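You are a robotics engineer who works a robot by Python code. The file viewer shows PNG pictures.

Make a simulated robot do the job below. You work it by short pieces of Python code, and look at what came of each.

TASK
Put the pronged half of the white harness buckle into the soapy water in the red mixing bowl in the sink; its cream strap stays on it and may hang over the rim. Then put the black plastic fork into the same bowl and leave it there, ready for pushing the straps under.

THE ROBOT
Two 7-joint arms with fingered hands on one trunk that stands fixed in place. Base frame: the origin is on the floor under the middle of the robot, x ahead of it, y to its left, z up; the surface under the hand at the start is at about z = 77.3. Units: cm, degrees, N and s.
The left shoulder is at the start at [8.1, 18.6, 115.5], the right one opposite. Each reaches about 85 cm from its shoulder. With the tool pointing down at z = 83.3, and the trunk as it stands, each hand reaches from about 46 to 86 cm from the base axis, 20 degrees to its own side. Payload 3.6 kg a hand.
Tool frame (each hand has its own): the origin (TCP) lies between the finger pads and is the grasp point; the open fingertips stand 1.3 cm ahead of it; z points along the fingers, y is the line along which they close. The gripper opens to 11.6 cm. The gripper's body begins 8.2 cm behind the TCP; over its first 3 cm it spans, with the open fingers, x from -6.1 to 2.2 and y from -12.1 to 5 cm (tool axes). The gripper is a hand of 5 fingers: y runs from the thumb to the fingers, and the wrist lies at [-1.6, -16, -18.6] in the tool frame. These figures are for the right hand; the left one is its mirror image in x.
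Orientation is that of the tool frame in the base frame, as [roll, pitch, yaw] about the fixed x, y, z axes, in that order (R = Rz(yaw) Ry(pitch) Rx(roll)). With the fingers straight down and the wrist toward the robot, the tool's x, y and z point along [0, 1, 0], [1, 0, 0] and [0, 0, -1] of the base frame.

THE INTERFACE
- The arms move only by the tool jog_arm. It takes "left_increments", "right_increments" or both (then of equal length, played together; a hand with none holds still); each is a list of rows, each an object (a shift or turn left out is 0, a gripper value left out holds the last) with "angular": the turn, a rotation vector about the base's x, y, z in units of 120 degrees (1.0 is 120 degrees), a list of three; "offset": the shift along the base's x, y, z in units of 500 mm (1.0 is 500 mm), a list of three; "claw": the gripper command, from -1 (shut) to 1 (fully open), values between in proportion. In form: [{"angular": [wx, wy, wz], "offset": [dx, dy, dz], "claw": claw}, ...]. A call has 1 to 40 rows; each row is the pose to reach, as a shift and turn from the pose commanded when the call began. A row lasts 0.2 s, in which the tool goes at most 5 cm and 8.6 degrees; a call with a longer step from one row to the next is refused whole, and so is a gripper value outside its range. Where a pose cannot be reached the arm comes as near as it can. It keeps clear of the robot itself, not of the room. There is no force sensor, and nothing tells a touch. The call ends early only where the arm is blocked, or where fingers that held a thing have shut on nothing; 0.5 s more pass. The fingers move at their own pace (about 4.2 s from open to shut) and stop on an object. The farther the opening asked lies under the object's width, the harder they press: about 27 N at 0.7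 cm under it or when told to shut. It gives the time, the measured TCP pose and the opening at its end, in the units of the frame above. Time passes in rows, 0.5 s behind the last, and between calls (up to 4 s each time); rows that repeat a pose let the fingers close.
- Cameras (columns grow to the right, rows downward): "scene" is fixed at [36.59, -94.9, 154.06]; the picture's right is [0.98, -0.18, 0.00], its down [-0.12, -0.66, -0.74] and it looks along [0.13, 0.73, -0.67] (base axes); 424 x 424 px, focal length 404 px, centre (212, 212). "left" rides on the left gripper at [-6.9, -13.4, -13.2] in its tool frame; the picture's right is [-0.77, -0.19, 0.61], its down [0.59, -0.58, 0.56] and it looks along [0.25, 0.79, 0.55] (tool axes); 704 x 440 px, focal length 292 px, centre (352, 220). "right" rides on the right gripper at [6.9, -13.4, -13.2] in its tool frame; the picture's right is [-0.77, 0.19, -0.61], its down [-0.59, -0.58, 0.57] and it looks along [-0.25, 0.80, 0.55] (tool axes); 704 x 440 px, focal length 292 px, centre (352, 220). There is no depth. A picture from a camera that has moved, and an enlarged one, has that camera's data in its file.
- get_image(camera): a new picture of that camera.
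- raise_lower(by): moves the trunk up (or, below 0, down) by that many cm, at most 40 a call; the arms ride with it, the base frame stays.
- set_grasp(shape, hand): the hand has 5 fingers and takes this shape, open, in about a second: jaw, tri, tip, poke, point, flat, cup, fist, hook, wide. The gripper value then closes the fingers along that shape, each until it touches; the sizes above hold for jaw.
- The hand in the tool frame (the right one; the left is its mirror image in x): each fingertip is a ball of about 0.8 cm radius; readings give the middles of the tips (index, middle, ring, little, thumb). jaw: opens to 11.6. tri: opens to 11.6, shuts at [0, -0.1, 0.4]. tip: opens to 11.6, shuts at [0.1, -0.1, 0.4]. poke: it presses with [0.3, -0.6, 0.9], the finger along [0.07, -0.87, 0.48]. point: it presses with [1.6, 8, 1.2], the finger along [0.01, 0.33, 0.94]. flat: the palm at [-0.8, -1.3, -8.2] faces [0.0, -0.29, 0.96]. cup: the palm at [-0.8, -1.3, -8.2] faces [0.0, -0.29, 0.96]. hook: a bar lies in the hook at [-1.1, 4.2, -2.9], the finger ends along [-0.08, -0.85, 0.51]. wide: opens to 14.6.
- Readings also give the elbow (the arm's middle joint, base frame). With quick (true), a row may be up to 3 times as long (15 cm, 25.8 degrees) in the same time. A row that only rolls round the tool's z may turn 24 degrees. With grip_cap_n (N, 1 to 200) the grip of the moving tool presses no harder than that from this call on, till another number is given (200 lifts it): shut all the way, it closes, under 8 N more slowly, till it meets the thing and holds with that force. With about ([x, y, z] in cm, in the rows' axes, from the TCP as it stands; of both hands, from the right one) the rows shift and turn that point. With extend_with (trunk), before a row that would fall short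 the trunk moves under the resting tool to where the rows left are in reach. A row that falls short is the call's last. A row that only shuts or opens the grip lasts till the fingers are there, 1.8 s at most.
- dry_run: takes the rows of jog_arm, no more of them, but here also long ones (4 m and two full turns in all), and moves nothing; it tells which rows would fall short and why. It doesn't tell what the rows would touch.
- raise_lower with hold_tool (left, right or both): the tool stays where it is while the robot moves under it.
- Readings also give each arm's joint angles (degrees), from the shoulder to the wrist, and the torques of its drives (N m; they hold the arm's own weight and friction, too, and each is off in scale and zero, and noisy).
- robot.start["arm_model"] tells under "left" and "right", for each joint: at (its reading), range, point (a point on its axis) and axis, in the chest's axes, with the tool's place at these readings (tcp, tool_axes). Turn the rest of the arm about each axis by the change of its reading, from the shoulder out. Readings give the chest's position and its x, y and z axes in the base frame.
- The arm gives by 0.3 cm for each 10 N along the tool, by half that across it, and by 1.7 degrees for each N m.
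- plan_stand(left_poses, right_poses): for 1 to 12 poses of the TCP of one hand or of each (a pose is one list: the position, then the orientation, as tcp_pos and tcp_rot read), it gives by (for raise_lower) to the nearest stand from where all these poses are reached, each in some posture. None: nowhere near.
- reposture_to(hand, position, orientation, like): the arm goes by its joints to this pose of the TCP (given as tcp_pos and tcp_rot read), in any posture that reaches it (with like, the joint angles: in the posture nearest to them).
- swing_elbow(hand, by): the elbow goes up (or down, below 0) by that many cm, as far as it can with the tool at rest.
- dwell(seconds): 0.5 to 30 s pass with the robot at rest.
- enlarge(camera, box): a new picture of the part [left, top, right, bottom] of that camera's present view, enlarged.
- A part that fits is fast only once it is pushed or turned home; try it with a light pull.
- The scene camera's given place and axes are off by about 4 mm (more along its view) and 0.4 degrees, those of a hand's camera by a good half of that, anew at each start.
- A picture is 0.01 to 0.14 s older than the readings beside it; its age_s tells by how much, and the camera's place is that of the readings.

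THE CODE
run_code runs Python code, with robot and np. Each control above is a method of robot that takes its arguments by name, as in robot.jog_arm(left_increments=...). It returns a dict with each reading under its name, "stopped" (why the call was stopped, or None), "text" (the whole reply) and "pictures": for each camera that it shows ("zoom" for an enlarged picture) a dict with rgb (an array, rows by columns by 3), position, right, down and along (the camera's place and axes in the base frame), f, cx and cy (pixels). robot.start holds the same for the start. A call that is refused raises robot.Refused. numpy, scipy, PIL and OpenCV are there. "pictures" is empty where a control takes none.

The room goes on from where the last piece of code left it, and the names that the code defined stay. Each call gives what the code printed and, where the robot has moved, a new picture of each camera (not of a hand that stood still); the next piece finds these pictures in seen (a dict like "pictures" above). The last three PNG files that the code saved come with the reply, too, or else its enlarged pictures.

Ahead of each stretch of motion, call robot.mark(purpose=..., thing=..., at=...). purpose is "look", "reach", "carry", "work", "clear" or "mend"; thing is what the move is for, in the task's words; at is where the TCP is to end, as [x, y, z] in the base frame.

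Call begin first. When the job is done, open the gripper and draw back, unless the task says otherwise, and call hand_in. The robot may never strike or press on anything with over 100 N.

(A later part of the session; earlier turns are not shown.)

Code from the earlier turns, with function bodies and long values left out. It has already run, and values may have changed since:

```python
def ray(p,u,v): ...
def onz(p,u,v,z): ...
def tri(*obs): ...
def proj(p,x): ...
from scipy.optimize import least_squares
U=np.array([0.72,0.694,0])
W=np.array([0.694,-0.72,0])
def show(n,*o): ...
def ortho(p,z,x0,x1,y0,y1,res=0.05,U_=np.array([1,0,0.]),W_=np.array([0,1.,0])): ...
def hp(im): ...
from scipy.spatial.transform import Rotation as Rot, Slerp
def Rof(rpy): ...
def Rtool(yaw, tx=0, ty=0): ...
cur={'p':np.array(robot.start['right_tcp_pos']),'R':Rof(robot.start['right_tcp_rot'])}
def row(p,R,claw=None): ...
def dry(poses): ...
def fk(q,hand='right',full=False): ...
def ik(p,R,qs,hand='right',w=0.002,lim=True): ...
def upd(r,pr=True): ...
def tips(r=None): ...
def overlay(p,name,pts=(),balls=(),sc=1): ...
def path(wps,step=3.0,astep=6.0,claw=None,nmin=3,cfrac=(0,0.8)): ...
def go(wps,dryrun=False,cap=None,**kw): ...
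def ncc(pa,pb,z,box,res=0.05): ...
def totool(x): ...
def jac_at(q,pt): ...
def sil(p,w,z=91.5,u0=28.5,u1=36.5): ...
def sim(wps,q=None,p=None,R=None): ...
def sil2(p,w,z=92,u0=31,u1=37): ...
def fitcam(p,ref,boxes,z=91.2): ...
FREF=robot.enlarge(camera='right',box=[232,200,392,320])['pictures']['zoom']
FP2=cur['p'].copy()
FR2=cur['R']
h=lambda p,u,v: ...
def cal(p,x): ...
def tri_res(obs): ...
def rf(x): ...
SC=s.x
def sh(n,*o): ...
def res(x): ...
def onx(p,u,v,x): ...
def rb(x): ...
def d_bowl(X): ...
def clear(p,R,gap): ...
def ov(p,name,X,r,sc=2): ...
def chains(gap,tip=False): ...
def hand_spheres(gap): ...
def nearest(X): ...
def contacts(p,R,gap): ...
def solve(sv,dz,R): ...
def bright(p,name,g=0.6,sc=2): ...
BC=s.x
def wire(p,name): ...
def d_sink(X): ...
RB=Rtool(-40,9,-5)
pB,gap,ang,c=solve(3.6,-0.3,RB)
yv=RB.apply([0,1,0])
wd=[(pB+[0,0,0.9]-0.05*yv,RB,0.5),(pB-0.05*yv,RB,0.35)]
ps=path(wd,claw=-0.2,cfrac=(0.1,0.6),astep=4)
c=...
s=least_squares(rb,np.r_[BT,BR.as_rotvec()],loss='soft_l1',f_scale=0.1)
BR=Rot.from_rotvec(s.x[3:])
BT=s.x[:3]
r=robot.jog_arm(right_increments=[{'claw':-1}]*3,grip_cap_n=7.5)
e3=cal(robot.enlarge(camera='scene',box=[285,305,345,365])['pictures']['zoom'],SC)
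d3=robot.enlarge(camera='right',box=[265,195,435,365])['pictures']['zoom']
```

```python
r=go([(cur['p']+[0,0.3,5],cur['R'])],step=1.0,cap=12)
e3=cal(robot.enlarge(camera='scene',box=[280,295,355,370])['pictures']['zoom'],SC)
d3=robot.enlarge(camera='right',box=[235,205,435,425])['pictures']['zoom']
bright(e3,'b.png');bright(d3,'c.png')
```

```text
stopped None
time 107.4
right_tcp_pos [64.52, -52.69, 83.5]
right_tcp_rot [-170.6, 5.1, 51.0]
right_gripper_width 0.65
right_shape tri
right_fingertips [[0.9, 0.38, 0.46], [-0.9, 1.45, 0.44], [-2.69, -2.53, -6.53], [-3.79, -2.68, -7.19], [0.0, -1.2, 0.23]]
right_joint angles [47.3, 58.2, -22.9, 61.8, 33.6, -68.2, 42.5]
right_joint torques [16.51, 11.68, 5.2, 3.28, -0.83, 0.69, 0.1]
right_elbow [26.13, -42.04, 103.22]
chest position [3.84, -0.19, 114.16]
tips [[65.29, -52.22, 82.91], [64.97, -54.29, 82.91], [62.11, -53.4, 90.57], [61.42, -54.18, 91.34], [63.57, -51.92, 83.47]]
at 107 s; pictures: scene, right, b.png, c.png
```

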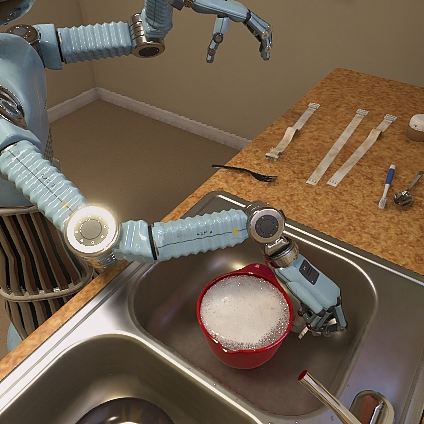

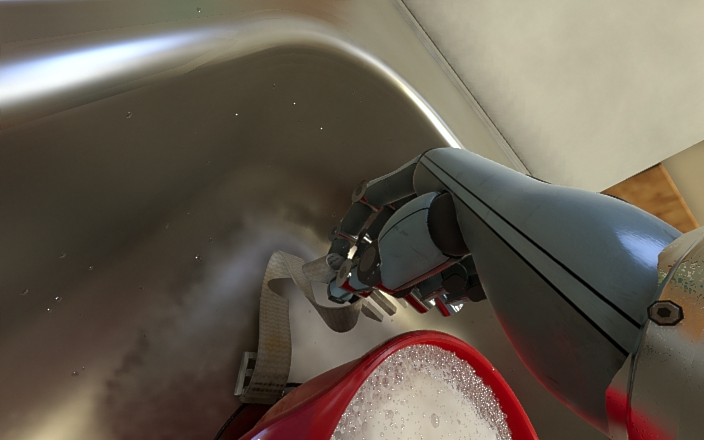

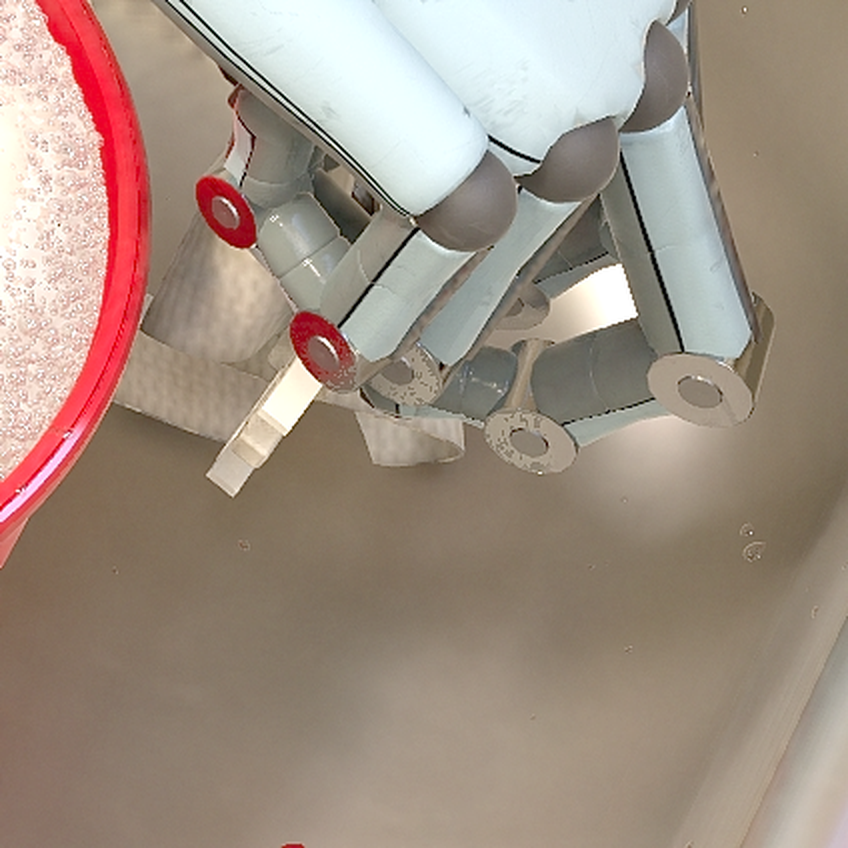

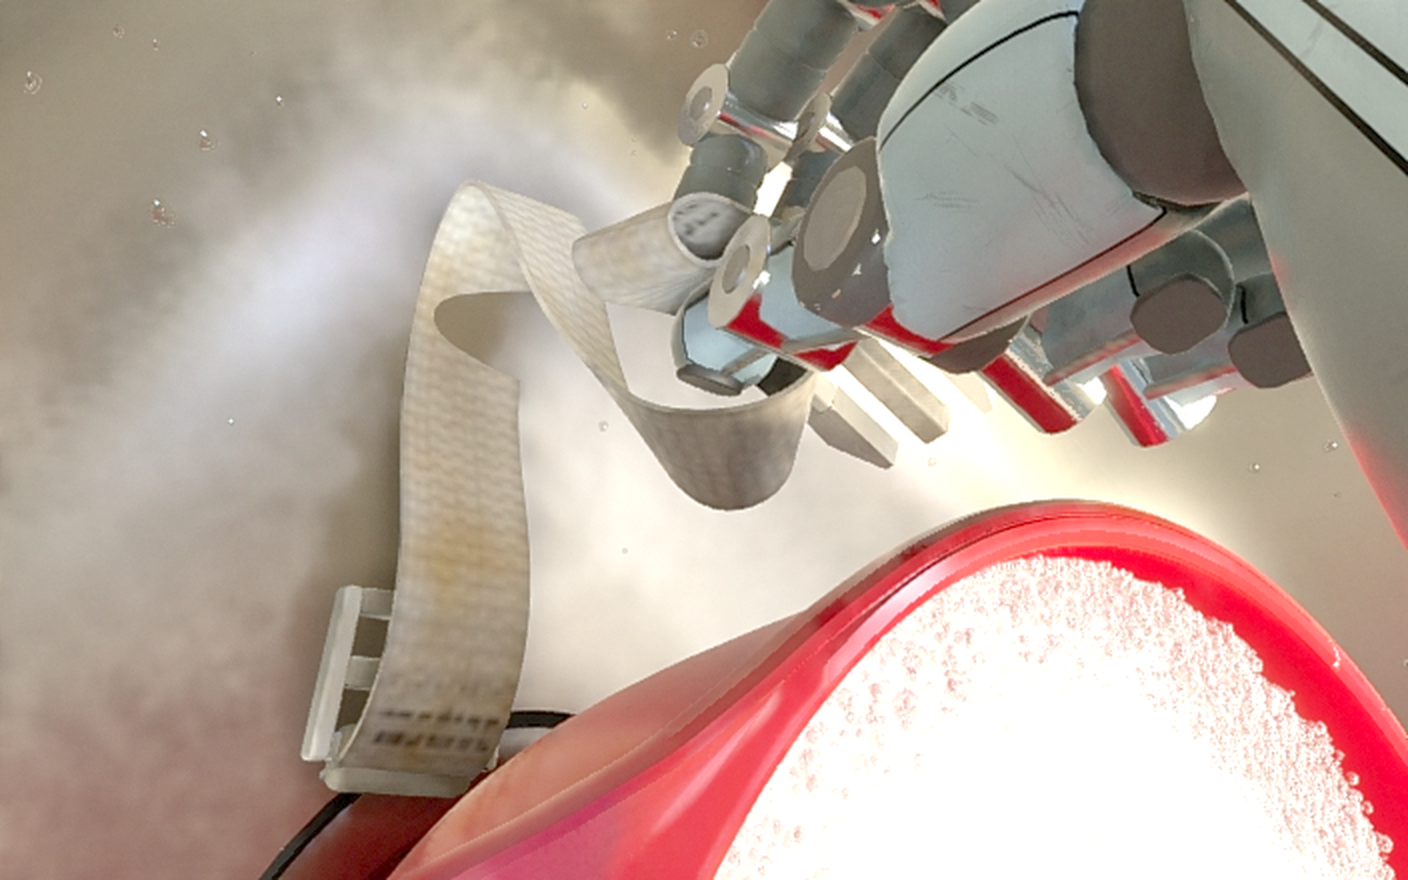

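```python
robot.mark(purpose='carry',thing='pronged half of the white harness buckle',at=[51.1,-51,90.5])
wu=[([64.3,-52.3,105],Rtool(-33,5,-3),2.8),([62,-52,117.5],Rtool(-24,0,0),2.4),([56.5,-51.5,120.5],Rtool(-20,0,0),1.6),([51.8,-51,120],Rtool(-20,0,0),1.0)]
ps=go(wu,dryrun=True)
r=go(wu)
m1=robot.enlarge(camera='right',box=[150,200,450,440])['pictures']['zoom']
m3=cal(robot.enlarge(camera='scene',box=[170,150,390,370])['pictures']['zoom'],SC)
```

```text
25 rows, max step 2.88
every row is in reach
right fingertips at the last pose, as now bent (base frame): [[52.3, -50.2, 119.4], [52.7, -52.3, 119.5], [48.5, -52.6, 126.4], [47.9, -53.6, 127.1], [50.6, -50.6, 119.6]]
stopped None
time 112.7
right_tcp_pos [51.82, -51.09, 119.84]
right_tcp_rot [-179.8, 0.0, 70.0]
right_gripper_width 0.7
right_shape tri
right_fingertips [[0.9, 0.29, 0.35], [-0.9, 1.45, 0.44], [-2.69, -2.53, -6.53], [-3.8, -2.65, -7.18], [0.0, -1.2, 0.23]]
right_joint angles [44.5, 89.5, 11.0, 88.7, 68.1, -93.1, 22.8]
right_joint torques [10.46, 12.42, 5.3, 0.79, -0.47, 1.2, 0.05]
right_elbow [16.07, -49.1, 117.72]
chest position [3.9, -0.02, 114.19]
tips [[52.4, -50.34, 119.49], [52.87, -52.43, 119.39], [48.54, -52.76, 126.38], [48.05, -53.76, 127.03], [50.69, -50.68, 119.61]]
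at 113 s; pictures: scene, right, 205_zoom.png, 206_zoom.png
```

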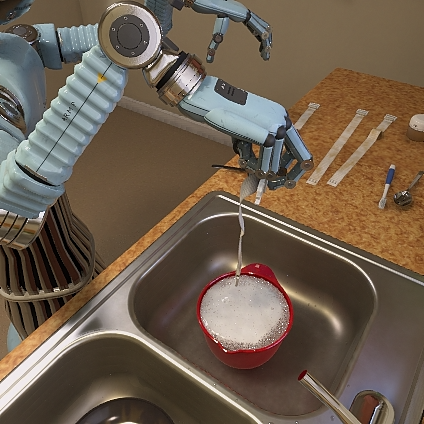

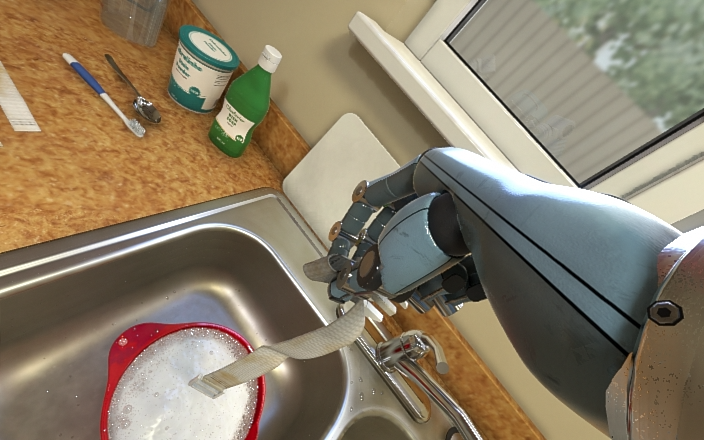

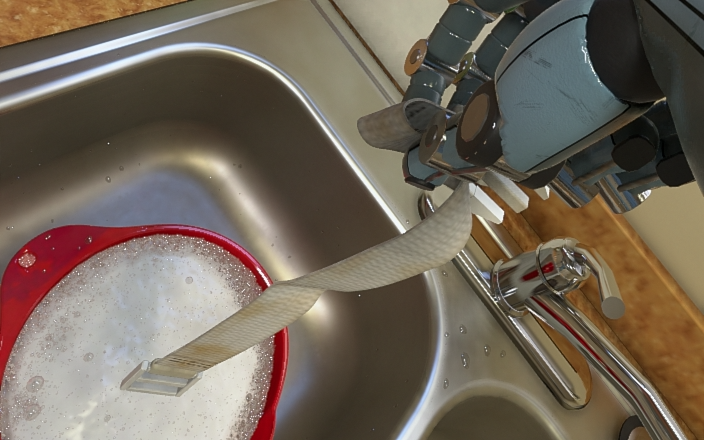

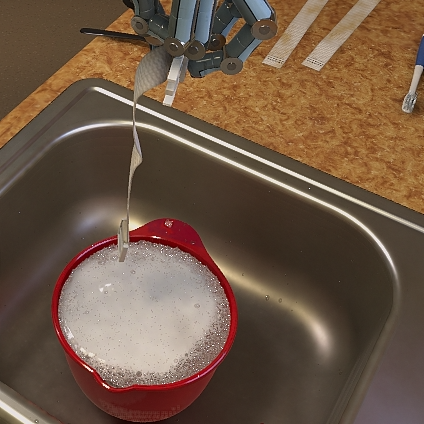

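```python
x=sh('tail',(m1,150,392),(m3,122,254));print(x-cur['p'])
wd=[([52,-50.2,111],Rtool(-20,-3,0),1.8),([52.3,-50,102],Rtool(-20,-6,0),1.5)]
sim(wd+[([53,-49.8,90.4],Rtool(-20,-8,0))])
r=go(wd)
m1=robot.enlarge(camera='right',box=[150,200,450,440])['pictures']['zoom']
m3=cal(robot.enlarge(camera='scene',box=[170,200,340,370])['pictures']['zoom'],SC)
```

```text
tail                 [ 48.66 -49.28  94.97] [0.42, 0.42] u 0.83 w 69.25 r 6.01
[ -3.16   1.81 -24.87]
[ 52.  -50.2 111. ] [ 22.  78.  26. 103.  59. -87.  27.] 0.0 elbow [ 13.9 -49.4 109.8] w 45.2 wrist [ 36. -46. 129.]
[ 52.3 -50.  102. ] [ 11.  67.  28. 110.  48. -78.  27.] 0.0 elbow [ 11.  -48.2 102.9] w 42.3 wrist [ 35. -45. 119.]
[ 53.  -49.8  90.4] [  4.  54.  21. 109.  35. -63.  26.] 0.0 elbow [  8.1 -45.1  96.3] w 38.1 wrist [ 35. -45. 107.]
stopped None
time 120.4
right_tcp_pos [52.23, -49.94, 102.03]
right_tcp_rot [174.0, -0.1, 69.7]
right_gripper_width 0.7
right_shape tri
right_fingertips [[0.9, 0.29, 0.35], [-0.9, 1.45, 0.44], [-2.69, -2.53, -6.53], [-3.8, -2.65, -7.18], [0.0, -1.2, 0.23]]
right_joint angles [10.5, 66.9, 27.3, 110.7, 47.7, -77.7, 28.2]
right_joint torques [9.4, 14.24, 6.02, 2.82, -0.56, 1.2, 0.08]
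right_elbow [10.95, -48.34, 102.78]
chest position [3.9, -0.03, 114.2]
tips [[52.85, -49.21, 101.71], [53.31, -51.3, 101.74], [48.29, -51.36, 108.26], [47.73, -52.34, 108.89], [51.13, -49.53, 101.68]]
at 121 s; pictures: scene, right, 209_zoom.png, 210_zoom.png
```

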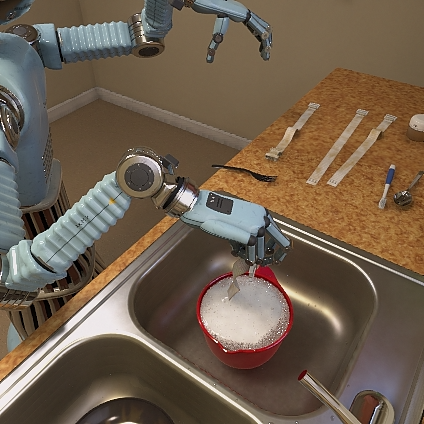

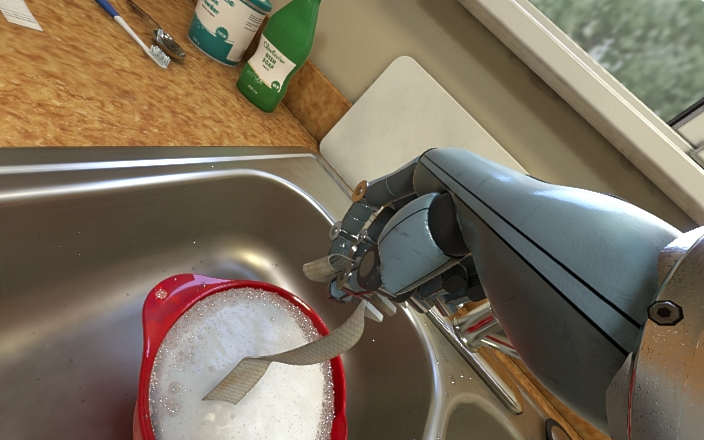

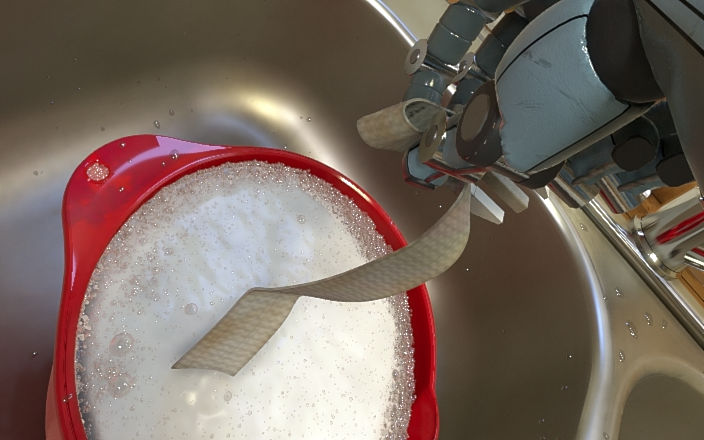

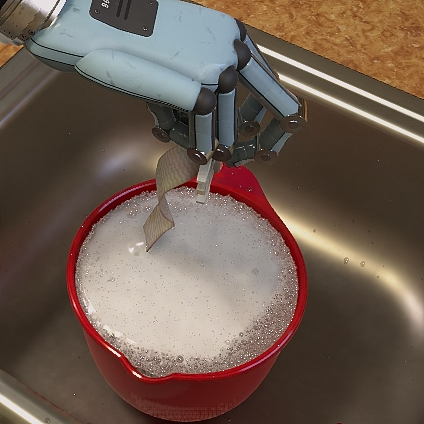

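```python
r=go([([52.8,-50,90.1],Rtool(-20,-8,0))],step=1.2)
m1=robot.enlarge(camera='right',box=[130,140,490,440])['pictures']['zoom']
m3=cal(robot.enlarge(camera='scene',box=[170,220,330,380])['pictures']['zoom'],SC)
```

```text
stopped None
time 123.4
right_tcp_pos [52.74, -49.9, 89.99]
right_tcp_rot [171.7, -0.1, 70.3]
right_gripper_width 0.7
right_shape tri
right_fingertips [[0.9, 0.29, 0.35], [-0.9, 1.45, 0.44], [-2.69, -2.53, -6.53], [-3.8, -2.65, -7.18], [0.0, -1.2, 0.23]]
right_joint angles [2.8, 53.9, 21.3, 109.4, 35.0, -61.8, 25.8]
right_joint torques [7.96, 12.14, 6.46, 4.33, -0.53, 1.44, 0.05]
right_elbow [7.79, -44.93, 96.12]
chest position [3.9, -0.02, 114.19]
tips [[53.36, -49.17, 89.69], [53.85, -51.25, 89.76], [48.59, -51.28, 96.08], [48.01, -52.26, 96.71], [51.65, -49.51, 89.59]]
at 124 s; pictures: scene, right, 213_zoom.png, 214_zoom.png
```

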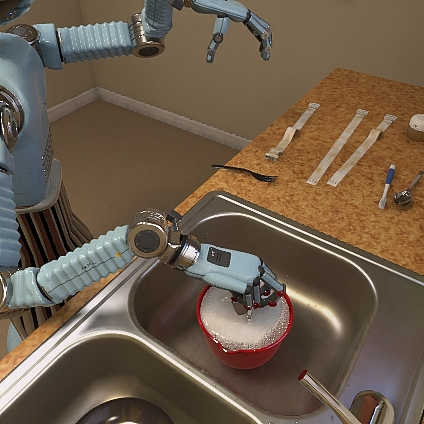

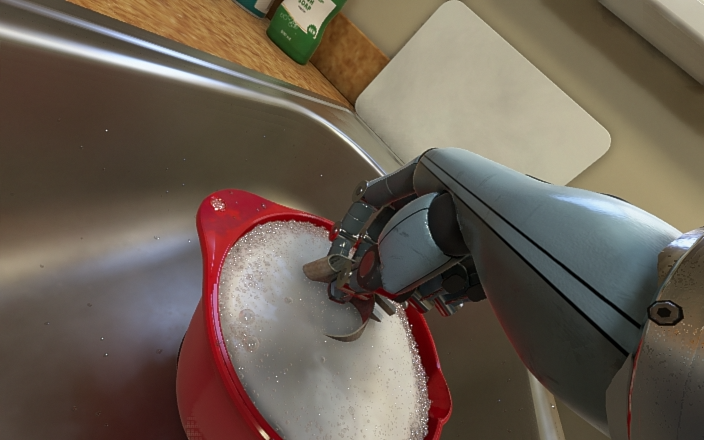

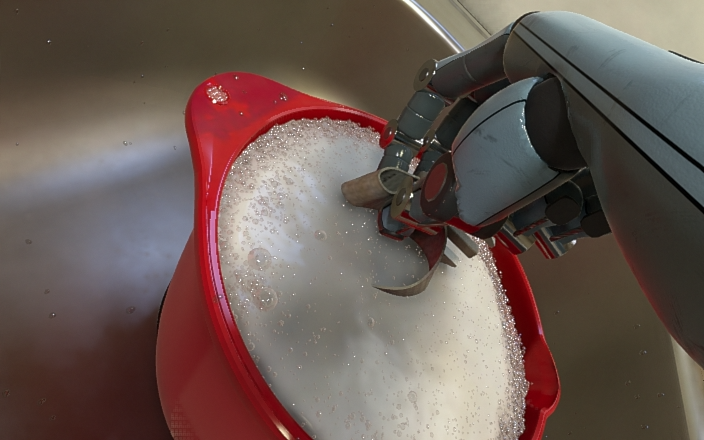

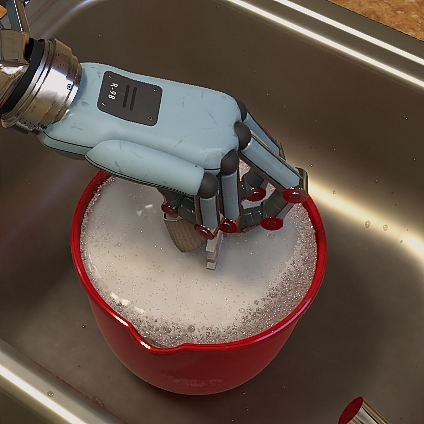

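```python
robot.mark(purpose='clear',thing='pronged half of the white harness buckle',at=[53.5,-46,99])
r=robot.jog_arm(right_increments=[{'claw':-0.3}]);cur['claw']=-0.3;upd(r)
m1=robot.enlarge(camera='right',box=[130,140,490,440])['pictures']['zoom']
m3=cal(robot.enlarge(camera='scene',box=[170,220,330,380])['pictures']['zoom'],SC)
```

```text
stopped None
time 124.9
right_tcp_pos [52.75, -49.89, 90.02]
right_tcp_rot [171.7, -0.1, 70.3]
right_gripper_width 4.08
right_shape tri
right_fingertips [[0.82, 2.77, 0.51], [-0.93, 2.85, 0.47], [-2.43, -2.63, -5.14], [-3.73, -2.85, -5.92], [0.02, -2.87, 0.52]]
right_joint angles [2.9, 53.9, 21.3, 109.4, 35.0, -61.8, 25.8]
right_joint torques [7.66, 12.65, 6.21, 4.17, -0.54, 1.31, 0.03]
right_elbow [7.79, -44.93, 96.12]
chest position [3.9, -0.01, 114.2]
at 125 s; pictures: scene, right, 217_zoom.png, 218_zoom.png
```

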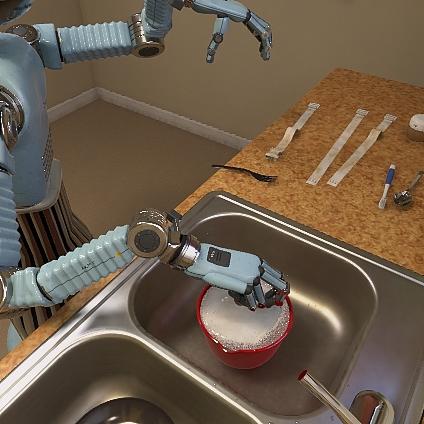

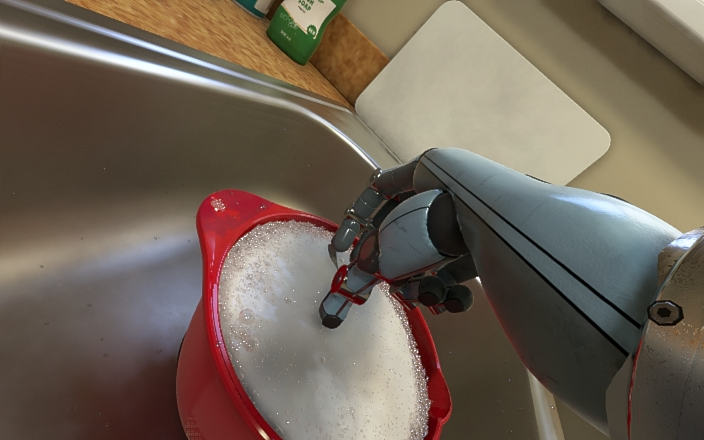

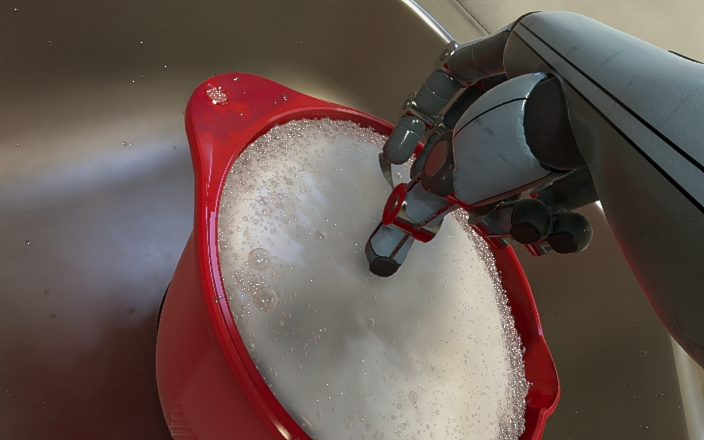

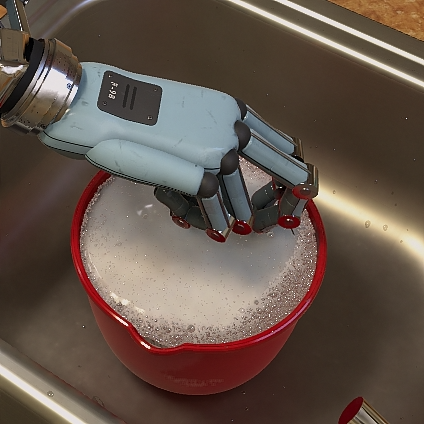

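```python
r=go([([52.8,-49.5,94.5],Rtool(-18,-6,0),1.5),([53.5,-45,100],Rtool(-8,-2,0),2.2)])
m1=robot.enlarge(camera='right',box=[110,190,470,440])['pictures']['zoom']
m3=cal(robot.enlarge(camera='scene',box=[170,220,330,380])['pictures']['zoom'],SC)
wf=[([55.5,-32,102],Rtool(20,0,-3),3),(FP2+[-0.5,-1.5,6.5],FR2,2.5),(FP2+[0,0,2.5],FR2,1.4)]
sim(wf+[(FP2,FR2)])
```

```text
stopped None
time 128.7
right_tcp_pos [53.59, -45.04, 100.18]
right_tcp_rot [178.1, 0.3, 81.8]
right_gripper_width 4.05
right_shape tri
right_fingertips [[0.82, 2.77, 0.51], [-0.93, 2.85, 0.47], [-2.43, -2.63, -5.14], [-3.73, -2.85, -5.92], [-0.01, -2.94, 0.36]]
right_joint angles [14.3, 67.7, 21.8, 108.9, 56.5, -76.2, 20.2]
right_joint torques [8.23, 12.88, 6.66, 2.56, -0.34, 1.39, -0.04]
right_elbow [12.37, -48.49, 103.25]
chest position [3.91, -0.01, 114.19]
tips [[56.46, -44.63, 99.76], [56.29, -46.37, 99.81], [50.48, -47.02, 105.24], [50.05, -48.27, 106.02], [50.69, -44.63, 99.72]]
[ 55.5 -32.  102. ] [ 30.  67.   8. 110.  70. -78.   5.] 0.0 elbow [ 18.2 -46.8 104.7] w 46.3 wrist [ 41. -38. 121.]
[ 58.1 -13.1  99.5] [ 50.  51. -13. 105.  74. -76. -16.] 0.0 elbow [ 28.  -39.5 102.5] w 47.9 wrist [ 48. -25. 118.]
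[ 58.6 -11.6  95.5] [ 47.  48. -16. 105.  69. -73. -17.] 0.0 elbow [ 27.5 -38.6 100.4] w 46.9 wrist [ 48. -24. 114.]
[ 58.6 -11.6  93. ] [ 44.  47. -17. 104.  68. -70. -19.] 0.0 elbow [ 26.7 -38.5  99.2] w 46.2 wrist [ 48. -24. 112.]
at 129 s; pictures: scene, right, 221_zoom.png, 222_zoom.png
```

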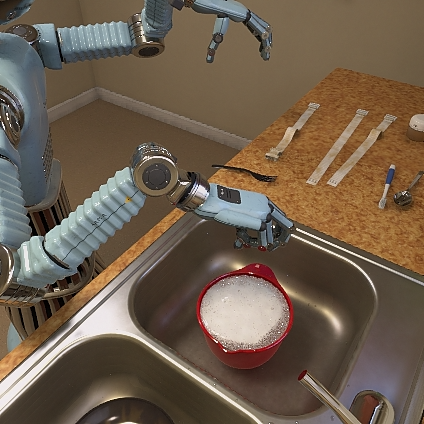

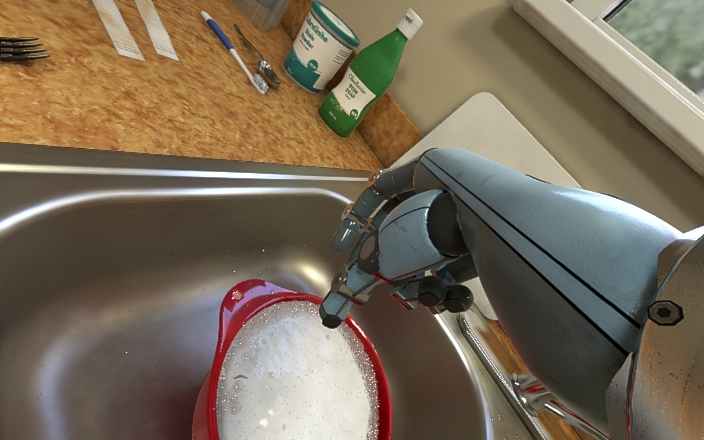

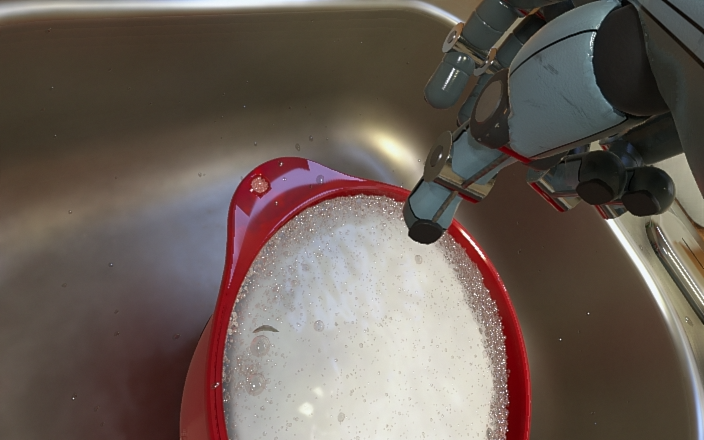

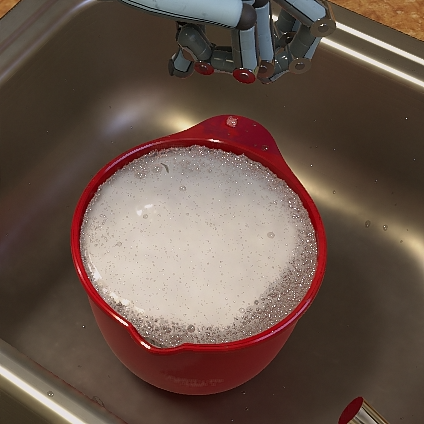

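```python
robot.mark(purpose='reach',thing='black plastic fork',at=FP2.round(1).tolist())
wf=[([55.5,-32,102],Rtool(20,0,-3),3),(FP2+[-0.5,-1.5,6.5],FR2,2.5),(FP2+[0,0,3],FR2,1.6),(FP2+[0,0,0.9],FR2,1.0)]
r=go(wf,claw=-0.5)
n1e=robot.enlarge(camera='right',box=[232,200,392,320])['pictures']['zoom']
n2=robot.enlarge(camera='left',box=[500,310,660,440])['pictures']['zoom']
def handle_in_tool(n1,n2):
    for w in np.arange(45,47.6,0.5):
        L=[]
        for p in (n2,n1):
            s=sil2(p,w,u0=32.3,u1=35.2);cu,cz=p['position']@U,p['position'][2]
            mid=(s[0]+s[1])/2;d_=np.array([mid-cu,92-cz]);d_/=np.linalg.norm(d_);L.append((np.array([mid,92]),d_))
        t=np.linalg.solve(np.c_[L[0][1],-L[1][1]],L[1][0]-L[0][0]);uz=L[0][0]+t[0]*L[0][1];print(w,uz.round(2),totool(uz[0]*U+w*W+[0,0,uz[1]]))
handle_in_tool(n1e,n2)
print(fitcam(n1e,FREF,[(28,32,44.3,47.5)]))
```

```text
stopped None
time 133.0
right_tcp_pos [58.52, -11.58, 93.77]
right_tcp_rot [-179.8, 8.3, 144.9]
right_gripper_width 2.83
right_shape tri
right_fingertips [[1.09, 2.31, 0.46], [-0.95, 2.19, 0.34], [-2.62, -2.57, -5.07], [-3.73, -2.85, -5.92], [0.01, -2.33, 0.38]]
right_joint angles [45.7, 48.9, -18.0, 104.5, 69.8, -70.0, -17.5]
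right_joint torques [15.36, 6.64, 6.64, 3.12, 0.27, 1.4, 0.03]
right_elbow [27.24, -38.93, 100.22]
chest position [3.91, 0.0, 114.2]
tips [[59.02, -9.11, 93.15], [60.59, -10.36, 93.56], [58.57, -14.74, 99.17], [59.21, -15.52, 100.18], [57.22, -13.51, 93.4]]
45.0 [33.71 91.66] [4.21 0.38 1.51]
45.5 [33.82 91.62] [3.71 0.39 1.63]
46.0 [33.91 91.7 ] [3.2  0.38 1.62]
46.5 [33.99 91.81] [2.68 0.37 1.59]
47.0 [34.08 91.88] [2.17 0.36 1.6 ]
47.5 [34.18 91.96] [1.65 0.36 1.59]
(array([ 0.1 , -0.12,  0.1 , -0.03, -0.03, -0.01]), np.float64(-0.917))
at 133 s; pictures: scene, right, 225_zoom.png, 226_zoom.png
```

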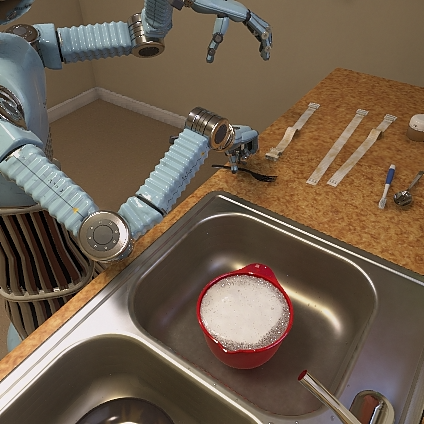

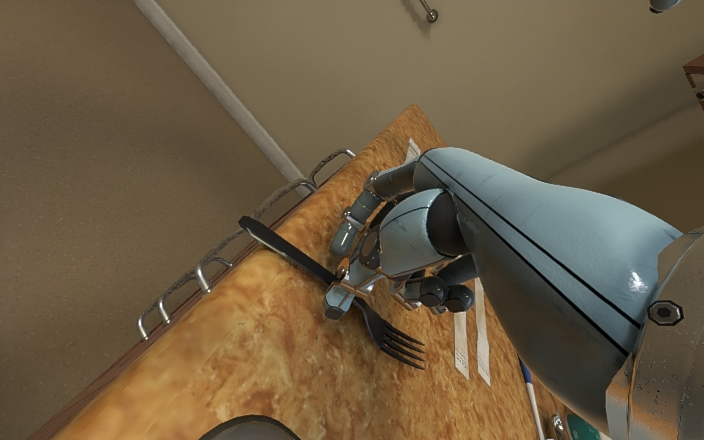

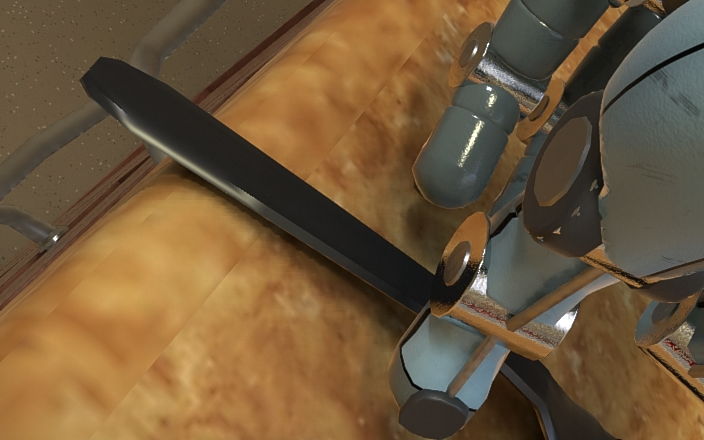

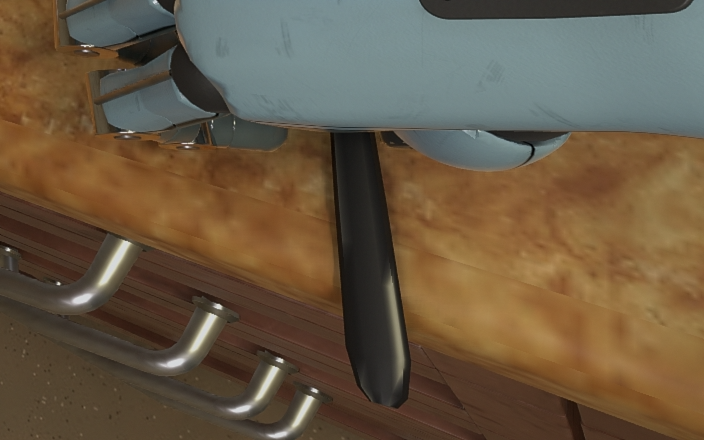

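```python
yv=cur['R'].apply([0,1,0])
r=go([(cur['p']+0.3*yv+[0,0,-0.95],Rof([179.9,8.9,144.8]))],step=0.6,claw=-0.6,cap=5)
n1f=robot.enlarge(camera='right',box=[232,200,392,320])['pictures']['zoom'];handle_in_tool(n1f,n2)
r=robot.jog_arm(right_increments=[{'claw':-1}]*2,grip_cap_n=5);cur['claw']=-1;upd(r)
n1g=robot.enlarge(camera='right',box=[232,200,392,320])['pictures']['zoom']
if 0.55<r['right_gripper_width']<1.2 and r['right_fingertips'][0][1]-r['right_fingertips'][4][1]>2.1:
    robot.mark(purpose='carry',thing='black plastic fork',at=[51,-46.5,90])
    r=go([(cur['p']+[0,0,2.5]+0.3*W,cur['R'])],step=0.9)
    n1h=robot.enlarge(camera='right',box=[232,200,392,320])['pictures']['zoom']
```

```text
stopped None
time 134.0
right_tcp_pos [58.55, -11.44, 92.9]
right_tcp_rot [179.6, 9.1, 144.8]
right_gripper_width 2.33
right_shape tri
right_fingertips [[1.08, 1.89, 0.55], [-0.9, 1.9, 0.47], [-2.61, -2.65, -5.15], [-3.73, -2.85, -5.92], [0.03, -1.93, 0.48]]
right_joint angles [44.7, 48.3, -18.5, 104.7, 68.2, -68.5, -18.1]
right_joint torques [15.04, 6.54, 6.64, 3.51, 0.27, 1.24, 0.09]
right_elbow [26.72, -38.77, 99.47]
chest position [3.9, 0.01, 114.2]
tips [[58.84, -9.33, 92.2], [60.43, -10.44, 92.59], [58.44, -14.65, 98.38], [59.13, -15.39, 99.32], [57.48, -13.04, 92.41]]
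45.0 [33.74 91.49] [4.06 0.25 0.77]
45.5 [33.82 91.59] [3.55 0.24 0.76]
46.0 [33.91 91.67] [3.03 0.24 0.76]
46.5 [34.   91.76] [2.52 0.23 0.75]
47.0 [34.1  91.76] [2.01 0.23 0.83]
47.5 [34.21 91.78] [1.51 0.24 0.89]
stopped None
time 135.7
right_tcp_pos [58.55, -11.46, 92.88]
right_tcp_rot [179.7, 9.1, 144.8]
right_gripper_width 0.63
right_shape tri
right_fingertips [[1.06, 0.89, 0.49], [-0.93, 0.87, 0.39], [-2.51, -2.7, -5.78], [-3.7, -2.85, -6.6], [0.01, -1.38, 0.43]]
right_joint angles [44.7, 48.3, -18.5, 104.7, 68.2, -68.5, -18.1]
right_joint torques [15.6, 6.79, 6.58, 3.24, 0.22, 1.34, 0.07]
right_elbow [26.72, -38.77, 99.47]
chest position [3.91, 0.0, 114.19]
stopped None
time 137.0
right_tcp_pos [58.93, -11.65, 95.37]
right_tcp_rot [179.7, 9.1, 144.8]
right_gripper_width 0.62
right_shape tri
right_fingertips [[1.06, 0.89, 0.49], [-0.93, 0.87, 0.39], [-2.64, -2.48, -6.29], [-3.72, -2.78, -7.01], [0.01, -1.38, 0.43]]
right_joint angles [47.5, 49.2, -17.7, 104.3, 70.0, -70.8, -17.1]
right_joint torques [15.62, 6.99, 6.51, 2.87, 0.23, 1.3, 0.03]
right_elbow [27.54, -39.1, 100.85]
chest position [3.91, 0.0, 114.2]
tips [[58.65, -10.36, 94.72], [60.23, -11.5, 95.14], [58.8, -14.63, 101.99], [59.4, -15.43, 102.87], [58.18, -12.81, 94.94]]
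at 137 s; pictures: scene, right, 229_zoom.png, 231_zoom.png, 233_zoom.png
```

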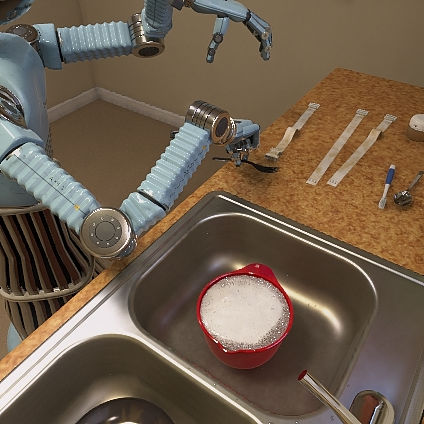

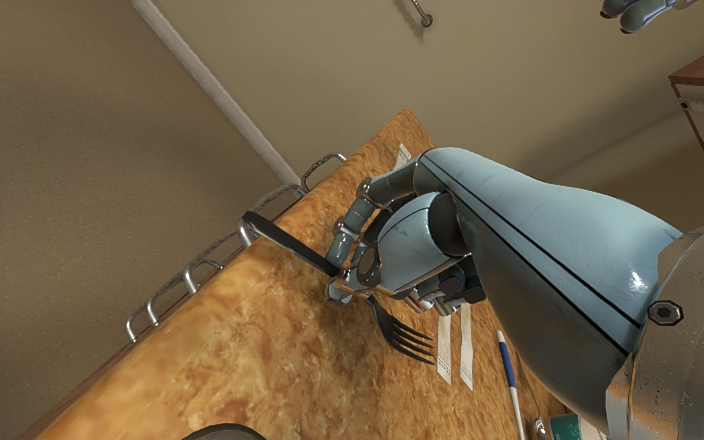

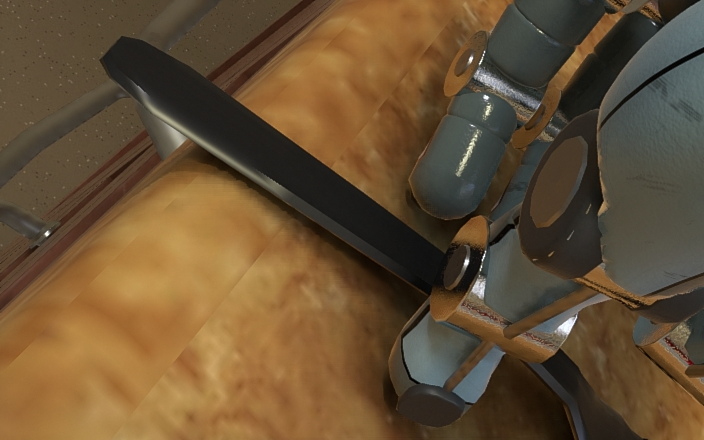

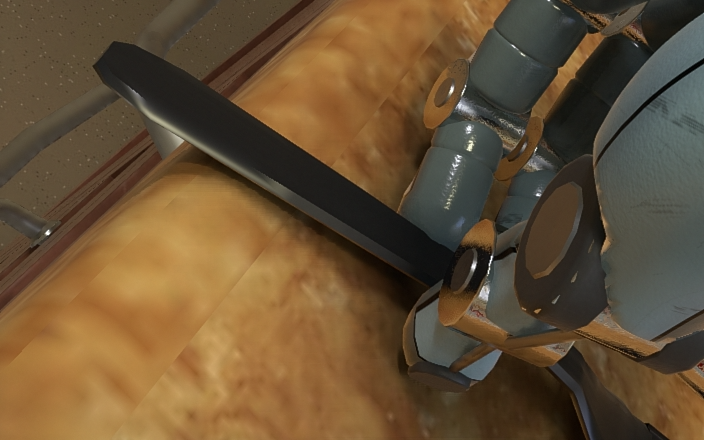

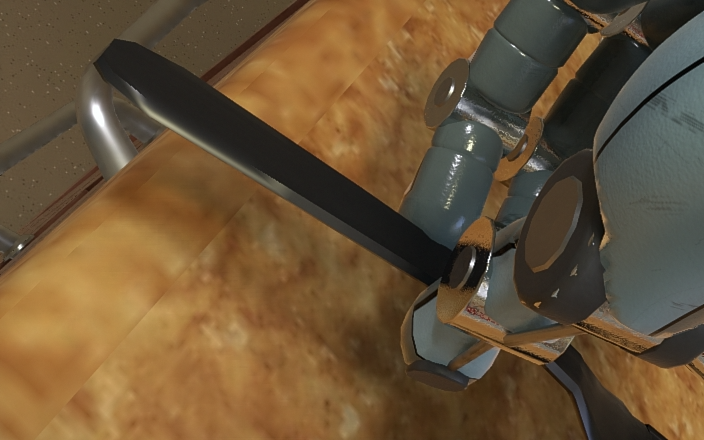

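```python
B0=np.r_[BC,0]
def plan(yaw):
    d=np.array([np.cos(np.radians(yaw-90)),np.sin(np.radians(yaw-90)),0])
    return [([59.3,-15.5,100],Rtool(49,0,-4),2.0),([55,-31,102.5],Rtool(28,0,22),2.6),(B0-7.3*d+[0,0,99.5],Rtool(yaw,0,44),2.0),(B0-5.0*d+[0,0,94],Rtool(yaw,0,44),1.4),(B0-4.2*d+[0,0,89.9],Rtool(yaw,0,44),1.0)]
for yaw in (4,12,18):print(yaw);sim(plan(yaw))
ps=go(plan(16),dryrun=True,astep=5)
```

```text
4
[ 59.3 -15.5 100. ] [ 50.  53. -13. 101.  76. -76. -13.] 0.0 elbow [ 27.8 -40.3 103.6] w 48.3 wrist [ 49. -28. 119.]
[ 55.  -31.  102.5] [ 34.  64.   9.  90.  95. -82.  -5.] 0.0 elbow [ 20.1 -45.8 104.3] w 46.9 wrist [ 45. -46. 119.]
[ 50.6 -43.7  99.5] [ 13.  61.  31.  81. 101. -78.   2.] 0.0 elbow [ 11.8 -47.  100.6] w 42.0 wrist [ 36. -59. 112.]
[ 50.8 -46.   94. ] [ 13.  58.  30.  72. 100. -78.  -8.] 0.0 elbow [ 12.2 -46.1  99. ] w 41.7 wrist [ 36. -61. 106.]
[ 50.8 -46.8  89.9] [ 14.  56.  28.  67. 100. -77. -15.] 0.0 elbow [ 12.6 -45.3  97.8] w 41.4 wrist [ 36. -62. 102.]
12
[ 59.3 -15.5 100. ] [ 50.  53. -13. 101.  76. -76. -13.] 0.0 elbow [ 27.8 -40.3 103.6] w 48.3 wrist [ 49. -28. 119.]
[ 55.  -31.  102.5] [ 34.  64.   9.  90.  95. -82.  -5.] 0.0 elbow [ 20.1 -45.8 104.3] w 46.9 wrist [ 45. -46. 119.]
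[ 49.6 -43.8  99.5] [ 17.  63.  29.  73. 106. -85.  -7.] 0.0 elbow [ 13.5 -47.2 101.8] w 43.3 wrist [ 37. -61. 112.]
[ 50.1 -46.1  94. ] [ 19.  61.  26.  63. 104. -86. -18.] 0.0 elbow [ 14.5 -46.4 100.6] w 43.5 wrist [ 37. -63. 106.]
[ 50.3 -46.9  89.9] [ 21.  58.  24.  56. 103. -85. -24.] 0.0 elbow [ 15.3 -45.7  99.7] w 43.5 wrist [ 38. -64. 102.]
18
[ 59.3 -15.5 100. ] [ 50.  53. -13. 101.  76. -76. -13.] 0.0 elbow [ 27.8 -40.3 103.6] w 48.3 wrist [ 49. -28. 119.]
[ 55.  -31.  102.5] [ 34.  64.   9.  90.  95. -82.  -5.] 0.0 elbow [ 20.1 -45.8 104.3] w 46.9 wrist [ 45. -46. 119.]
[ 48.9 -44.   99.5] [ 21.  65.  26.  66. 108. -91. -13.] 0.0 elbow [ 15.  -47.3 102.9] w 44.4 wrist [ 38. -62. 112.]
[ 49.6 -46.2  94. ] [ 25.  62.  22.  54. 106. -92. -24.] 0.0 elbow [ 16.6 -46.4 102.1] w 44.9 wrist [ 39. -65. 106.]
[ 49.8 -47.   89.9] [ 27.  60.  20.  46. 104. -92. -32.] 0.0 elbow [ 17.7 -45.7 101.5] w 45.2 wrist [ 39. -65. 102.]
29 rows, max step 2.68
every row is in reach
right fingertips at the last pose, as now bent (base frame): [[50.5, -45.6, 90.2], [50.9, -47.0, 89.0], [49.3, -53.6, 92.6], [49.3, -54.9, 92.4], [48.5, -47.0, 89.6]]
at 137 s; pictures: scene
```

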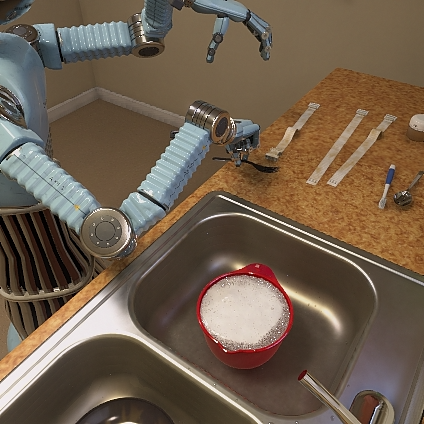

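```python
wp=plan(16)
robot.mark(purpose='carry',thing='black plastic fork',at=wp[-1][0].round(1).tolist())
r=go(wp,astep=5)
m1=robot.enlarge(camera='right',box=[170,150,560,440])['pictures']['zoom']
m3=robot.enlarge(camera='scene',box=[170,215,330,375])['pictures']['zoom']
```

```text
stopped None
time 143.3
right_tcp_pos [49.92, -46.88, 89.88]
right_tcp_rot [179.9, -43.9, 105.8]
right_gripper_width 0.63
right_shape tri
right_fingertips [[1.06, 0.89, 0.49], [-0.89, 1.0, 0.45], [-2.64, -2.48, -6.29], [-3.72, -2.78, -7.01], [-0.05, -1.29, 0.43]]
right_joint angles [23.9, 59.4, 22.3, 51.0, 103.5, -89.3, -28.5]
right_joint torques [10.87, 16.55, 4.05, 4.85, 1.47, 0.16, -0.04]
right_elbow [16.57, -45.9, 100.32]
chest position [3.91, -0.02, 114.19]
tips [[50.48, -45.58, 90.26], [50.97, -46.93, 88.94], [49.23, -53.58, 92.58], [49.29, -54.89, 92.35], [48.61, -46.98, 89.53]]
at 144 s; pictures: scene, right, 238_zoom.png, 239_zoom.png
```

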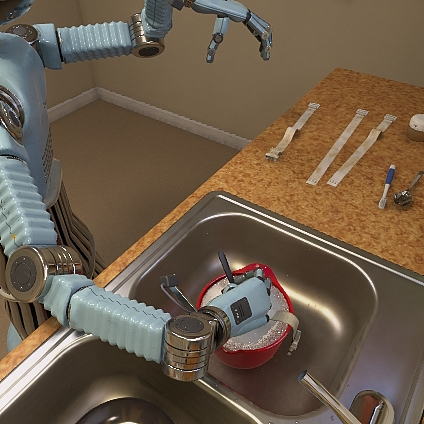

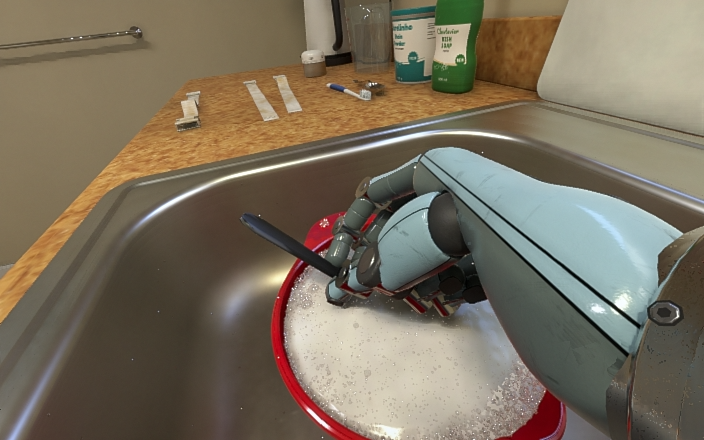

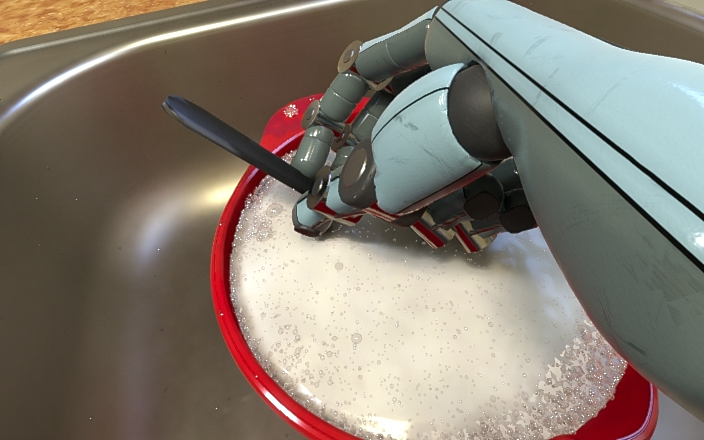

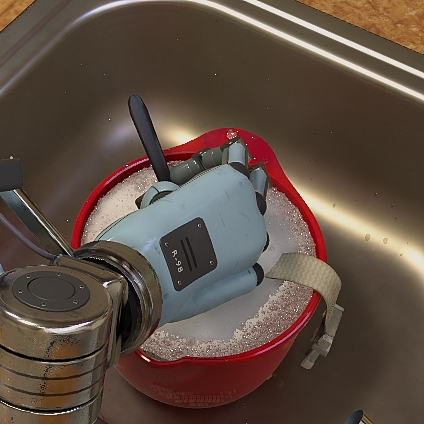

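```python
e4=cal(robot.enlarge(camera='scene',box=[255,300,320,365])['pictures']['zoom'],SC)
e5=cal(robot.enlarge(camera='scene',box=[255,300,320,365])['pictures']['zoom'],SC)
bright(e4,'a.png',0.8);bright(e5,'b.png',0.8)
print(np.abs(e4['rgb'].astype(int)-e5['rgb']).mean())
```

```text
0.8011970452118191
at 146 s; pictures: a.png, b.png
```

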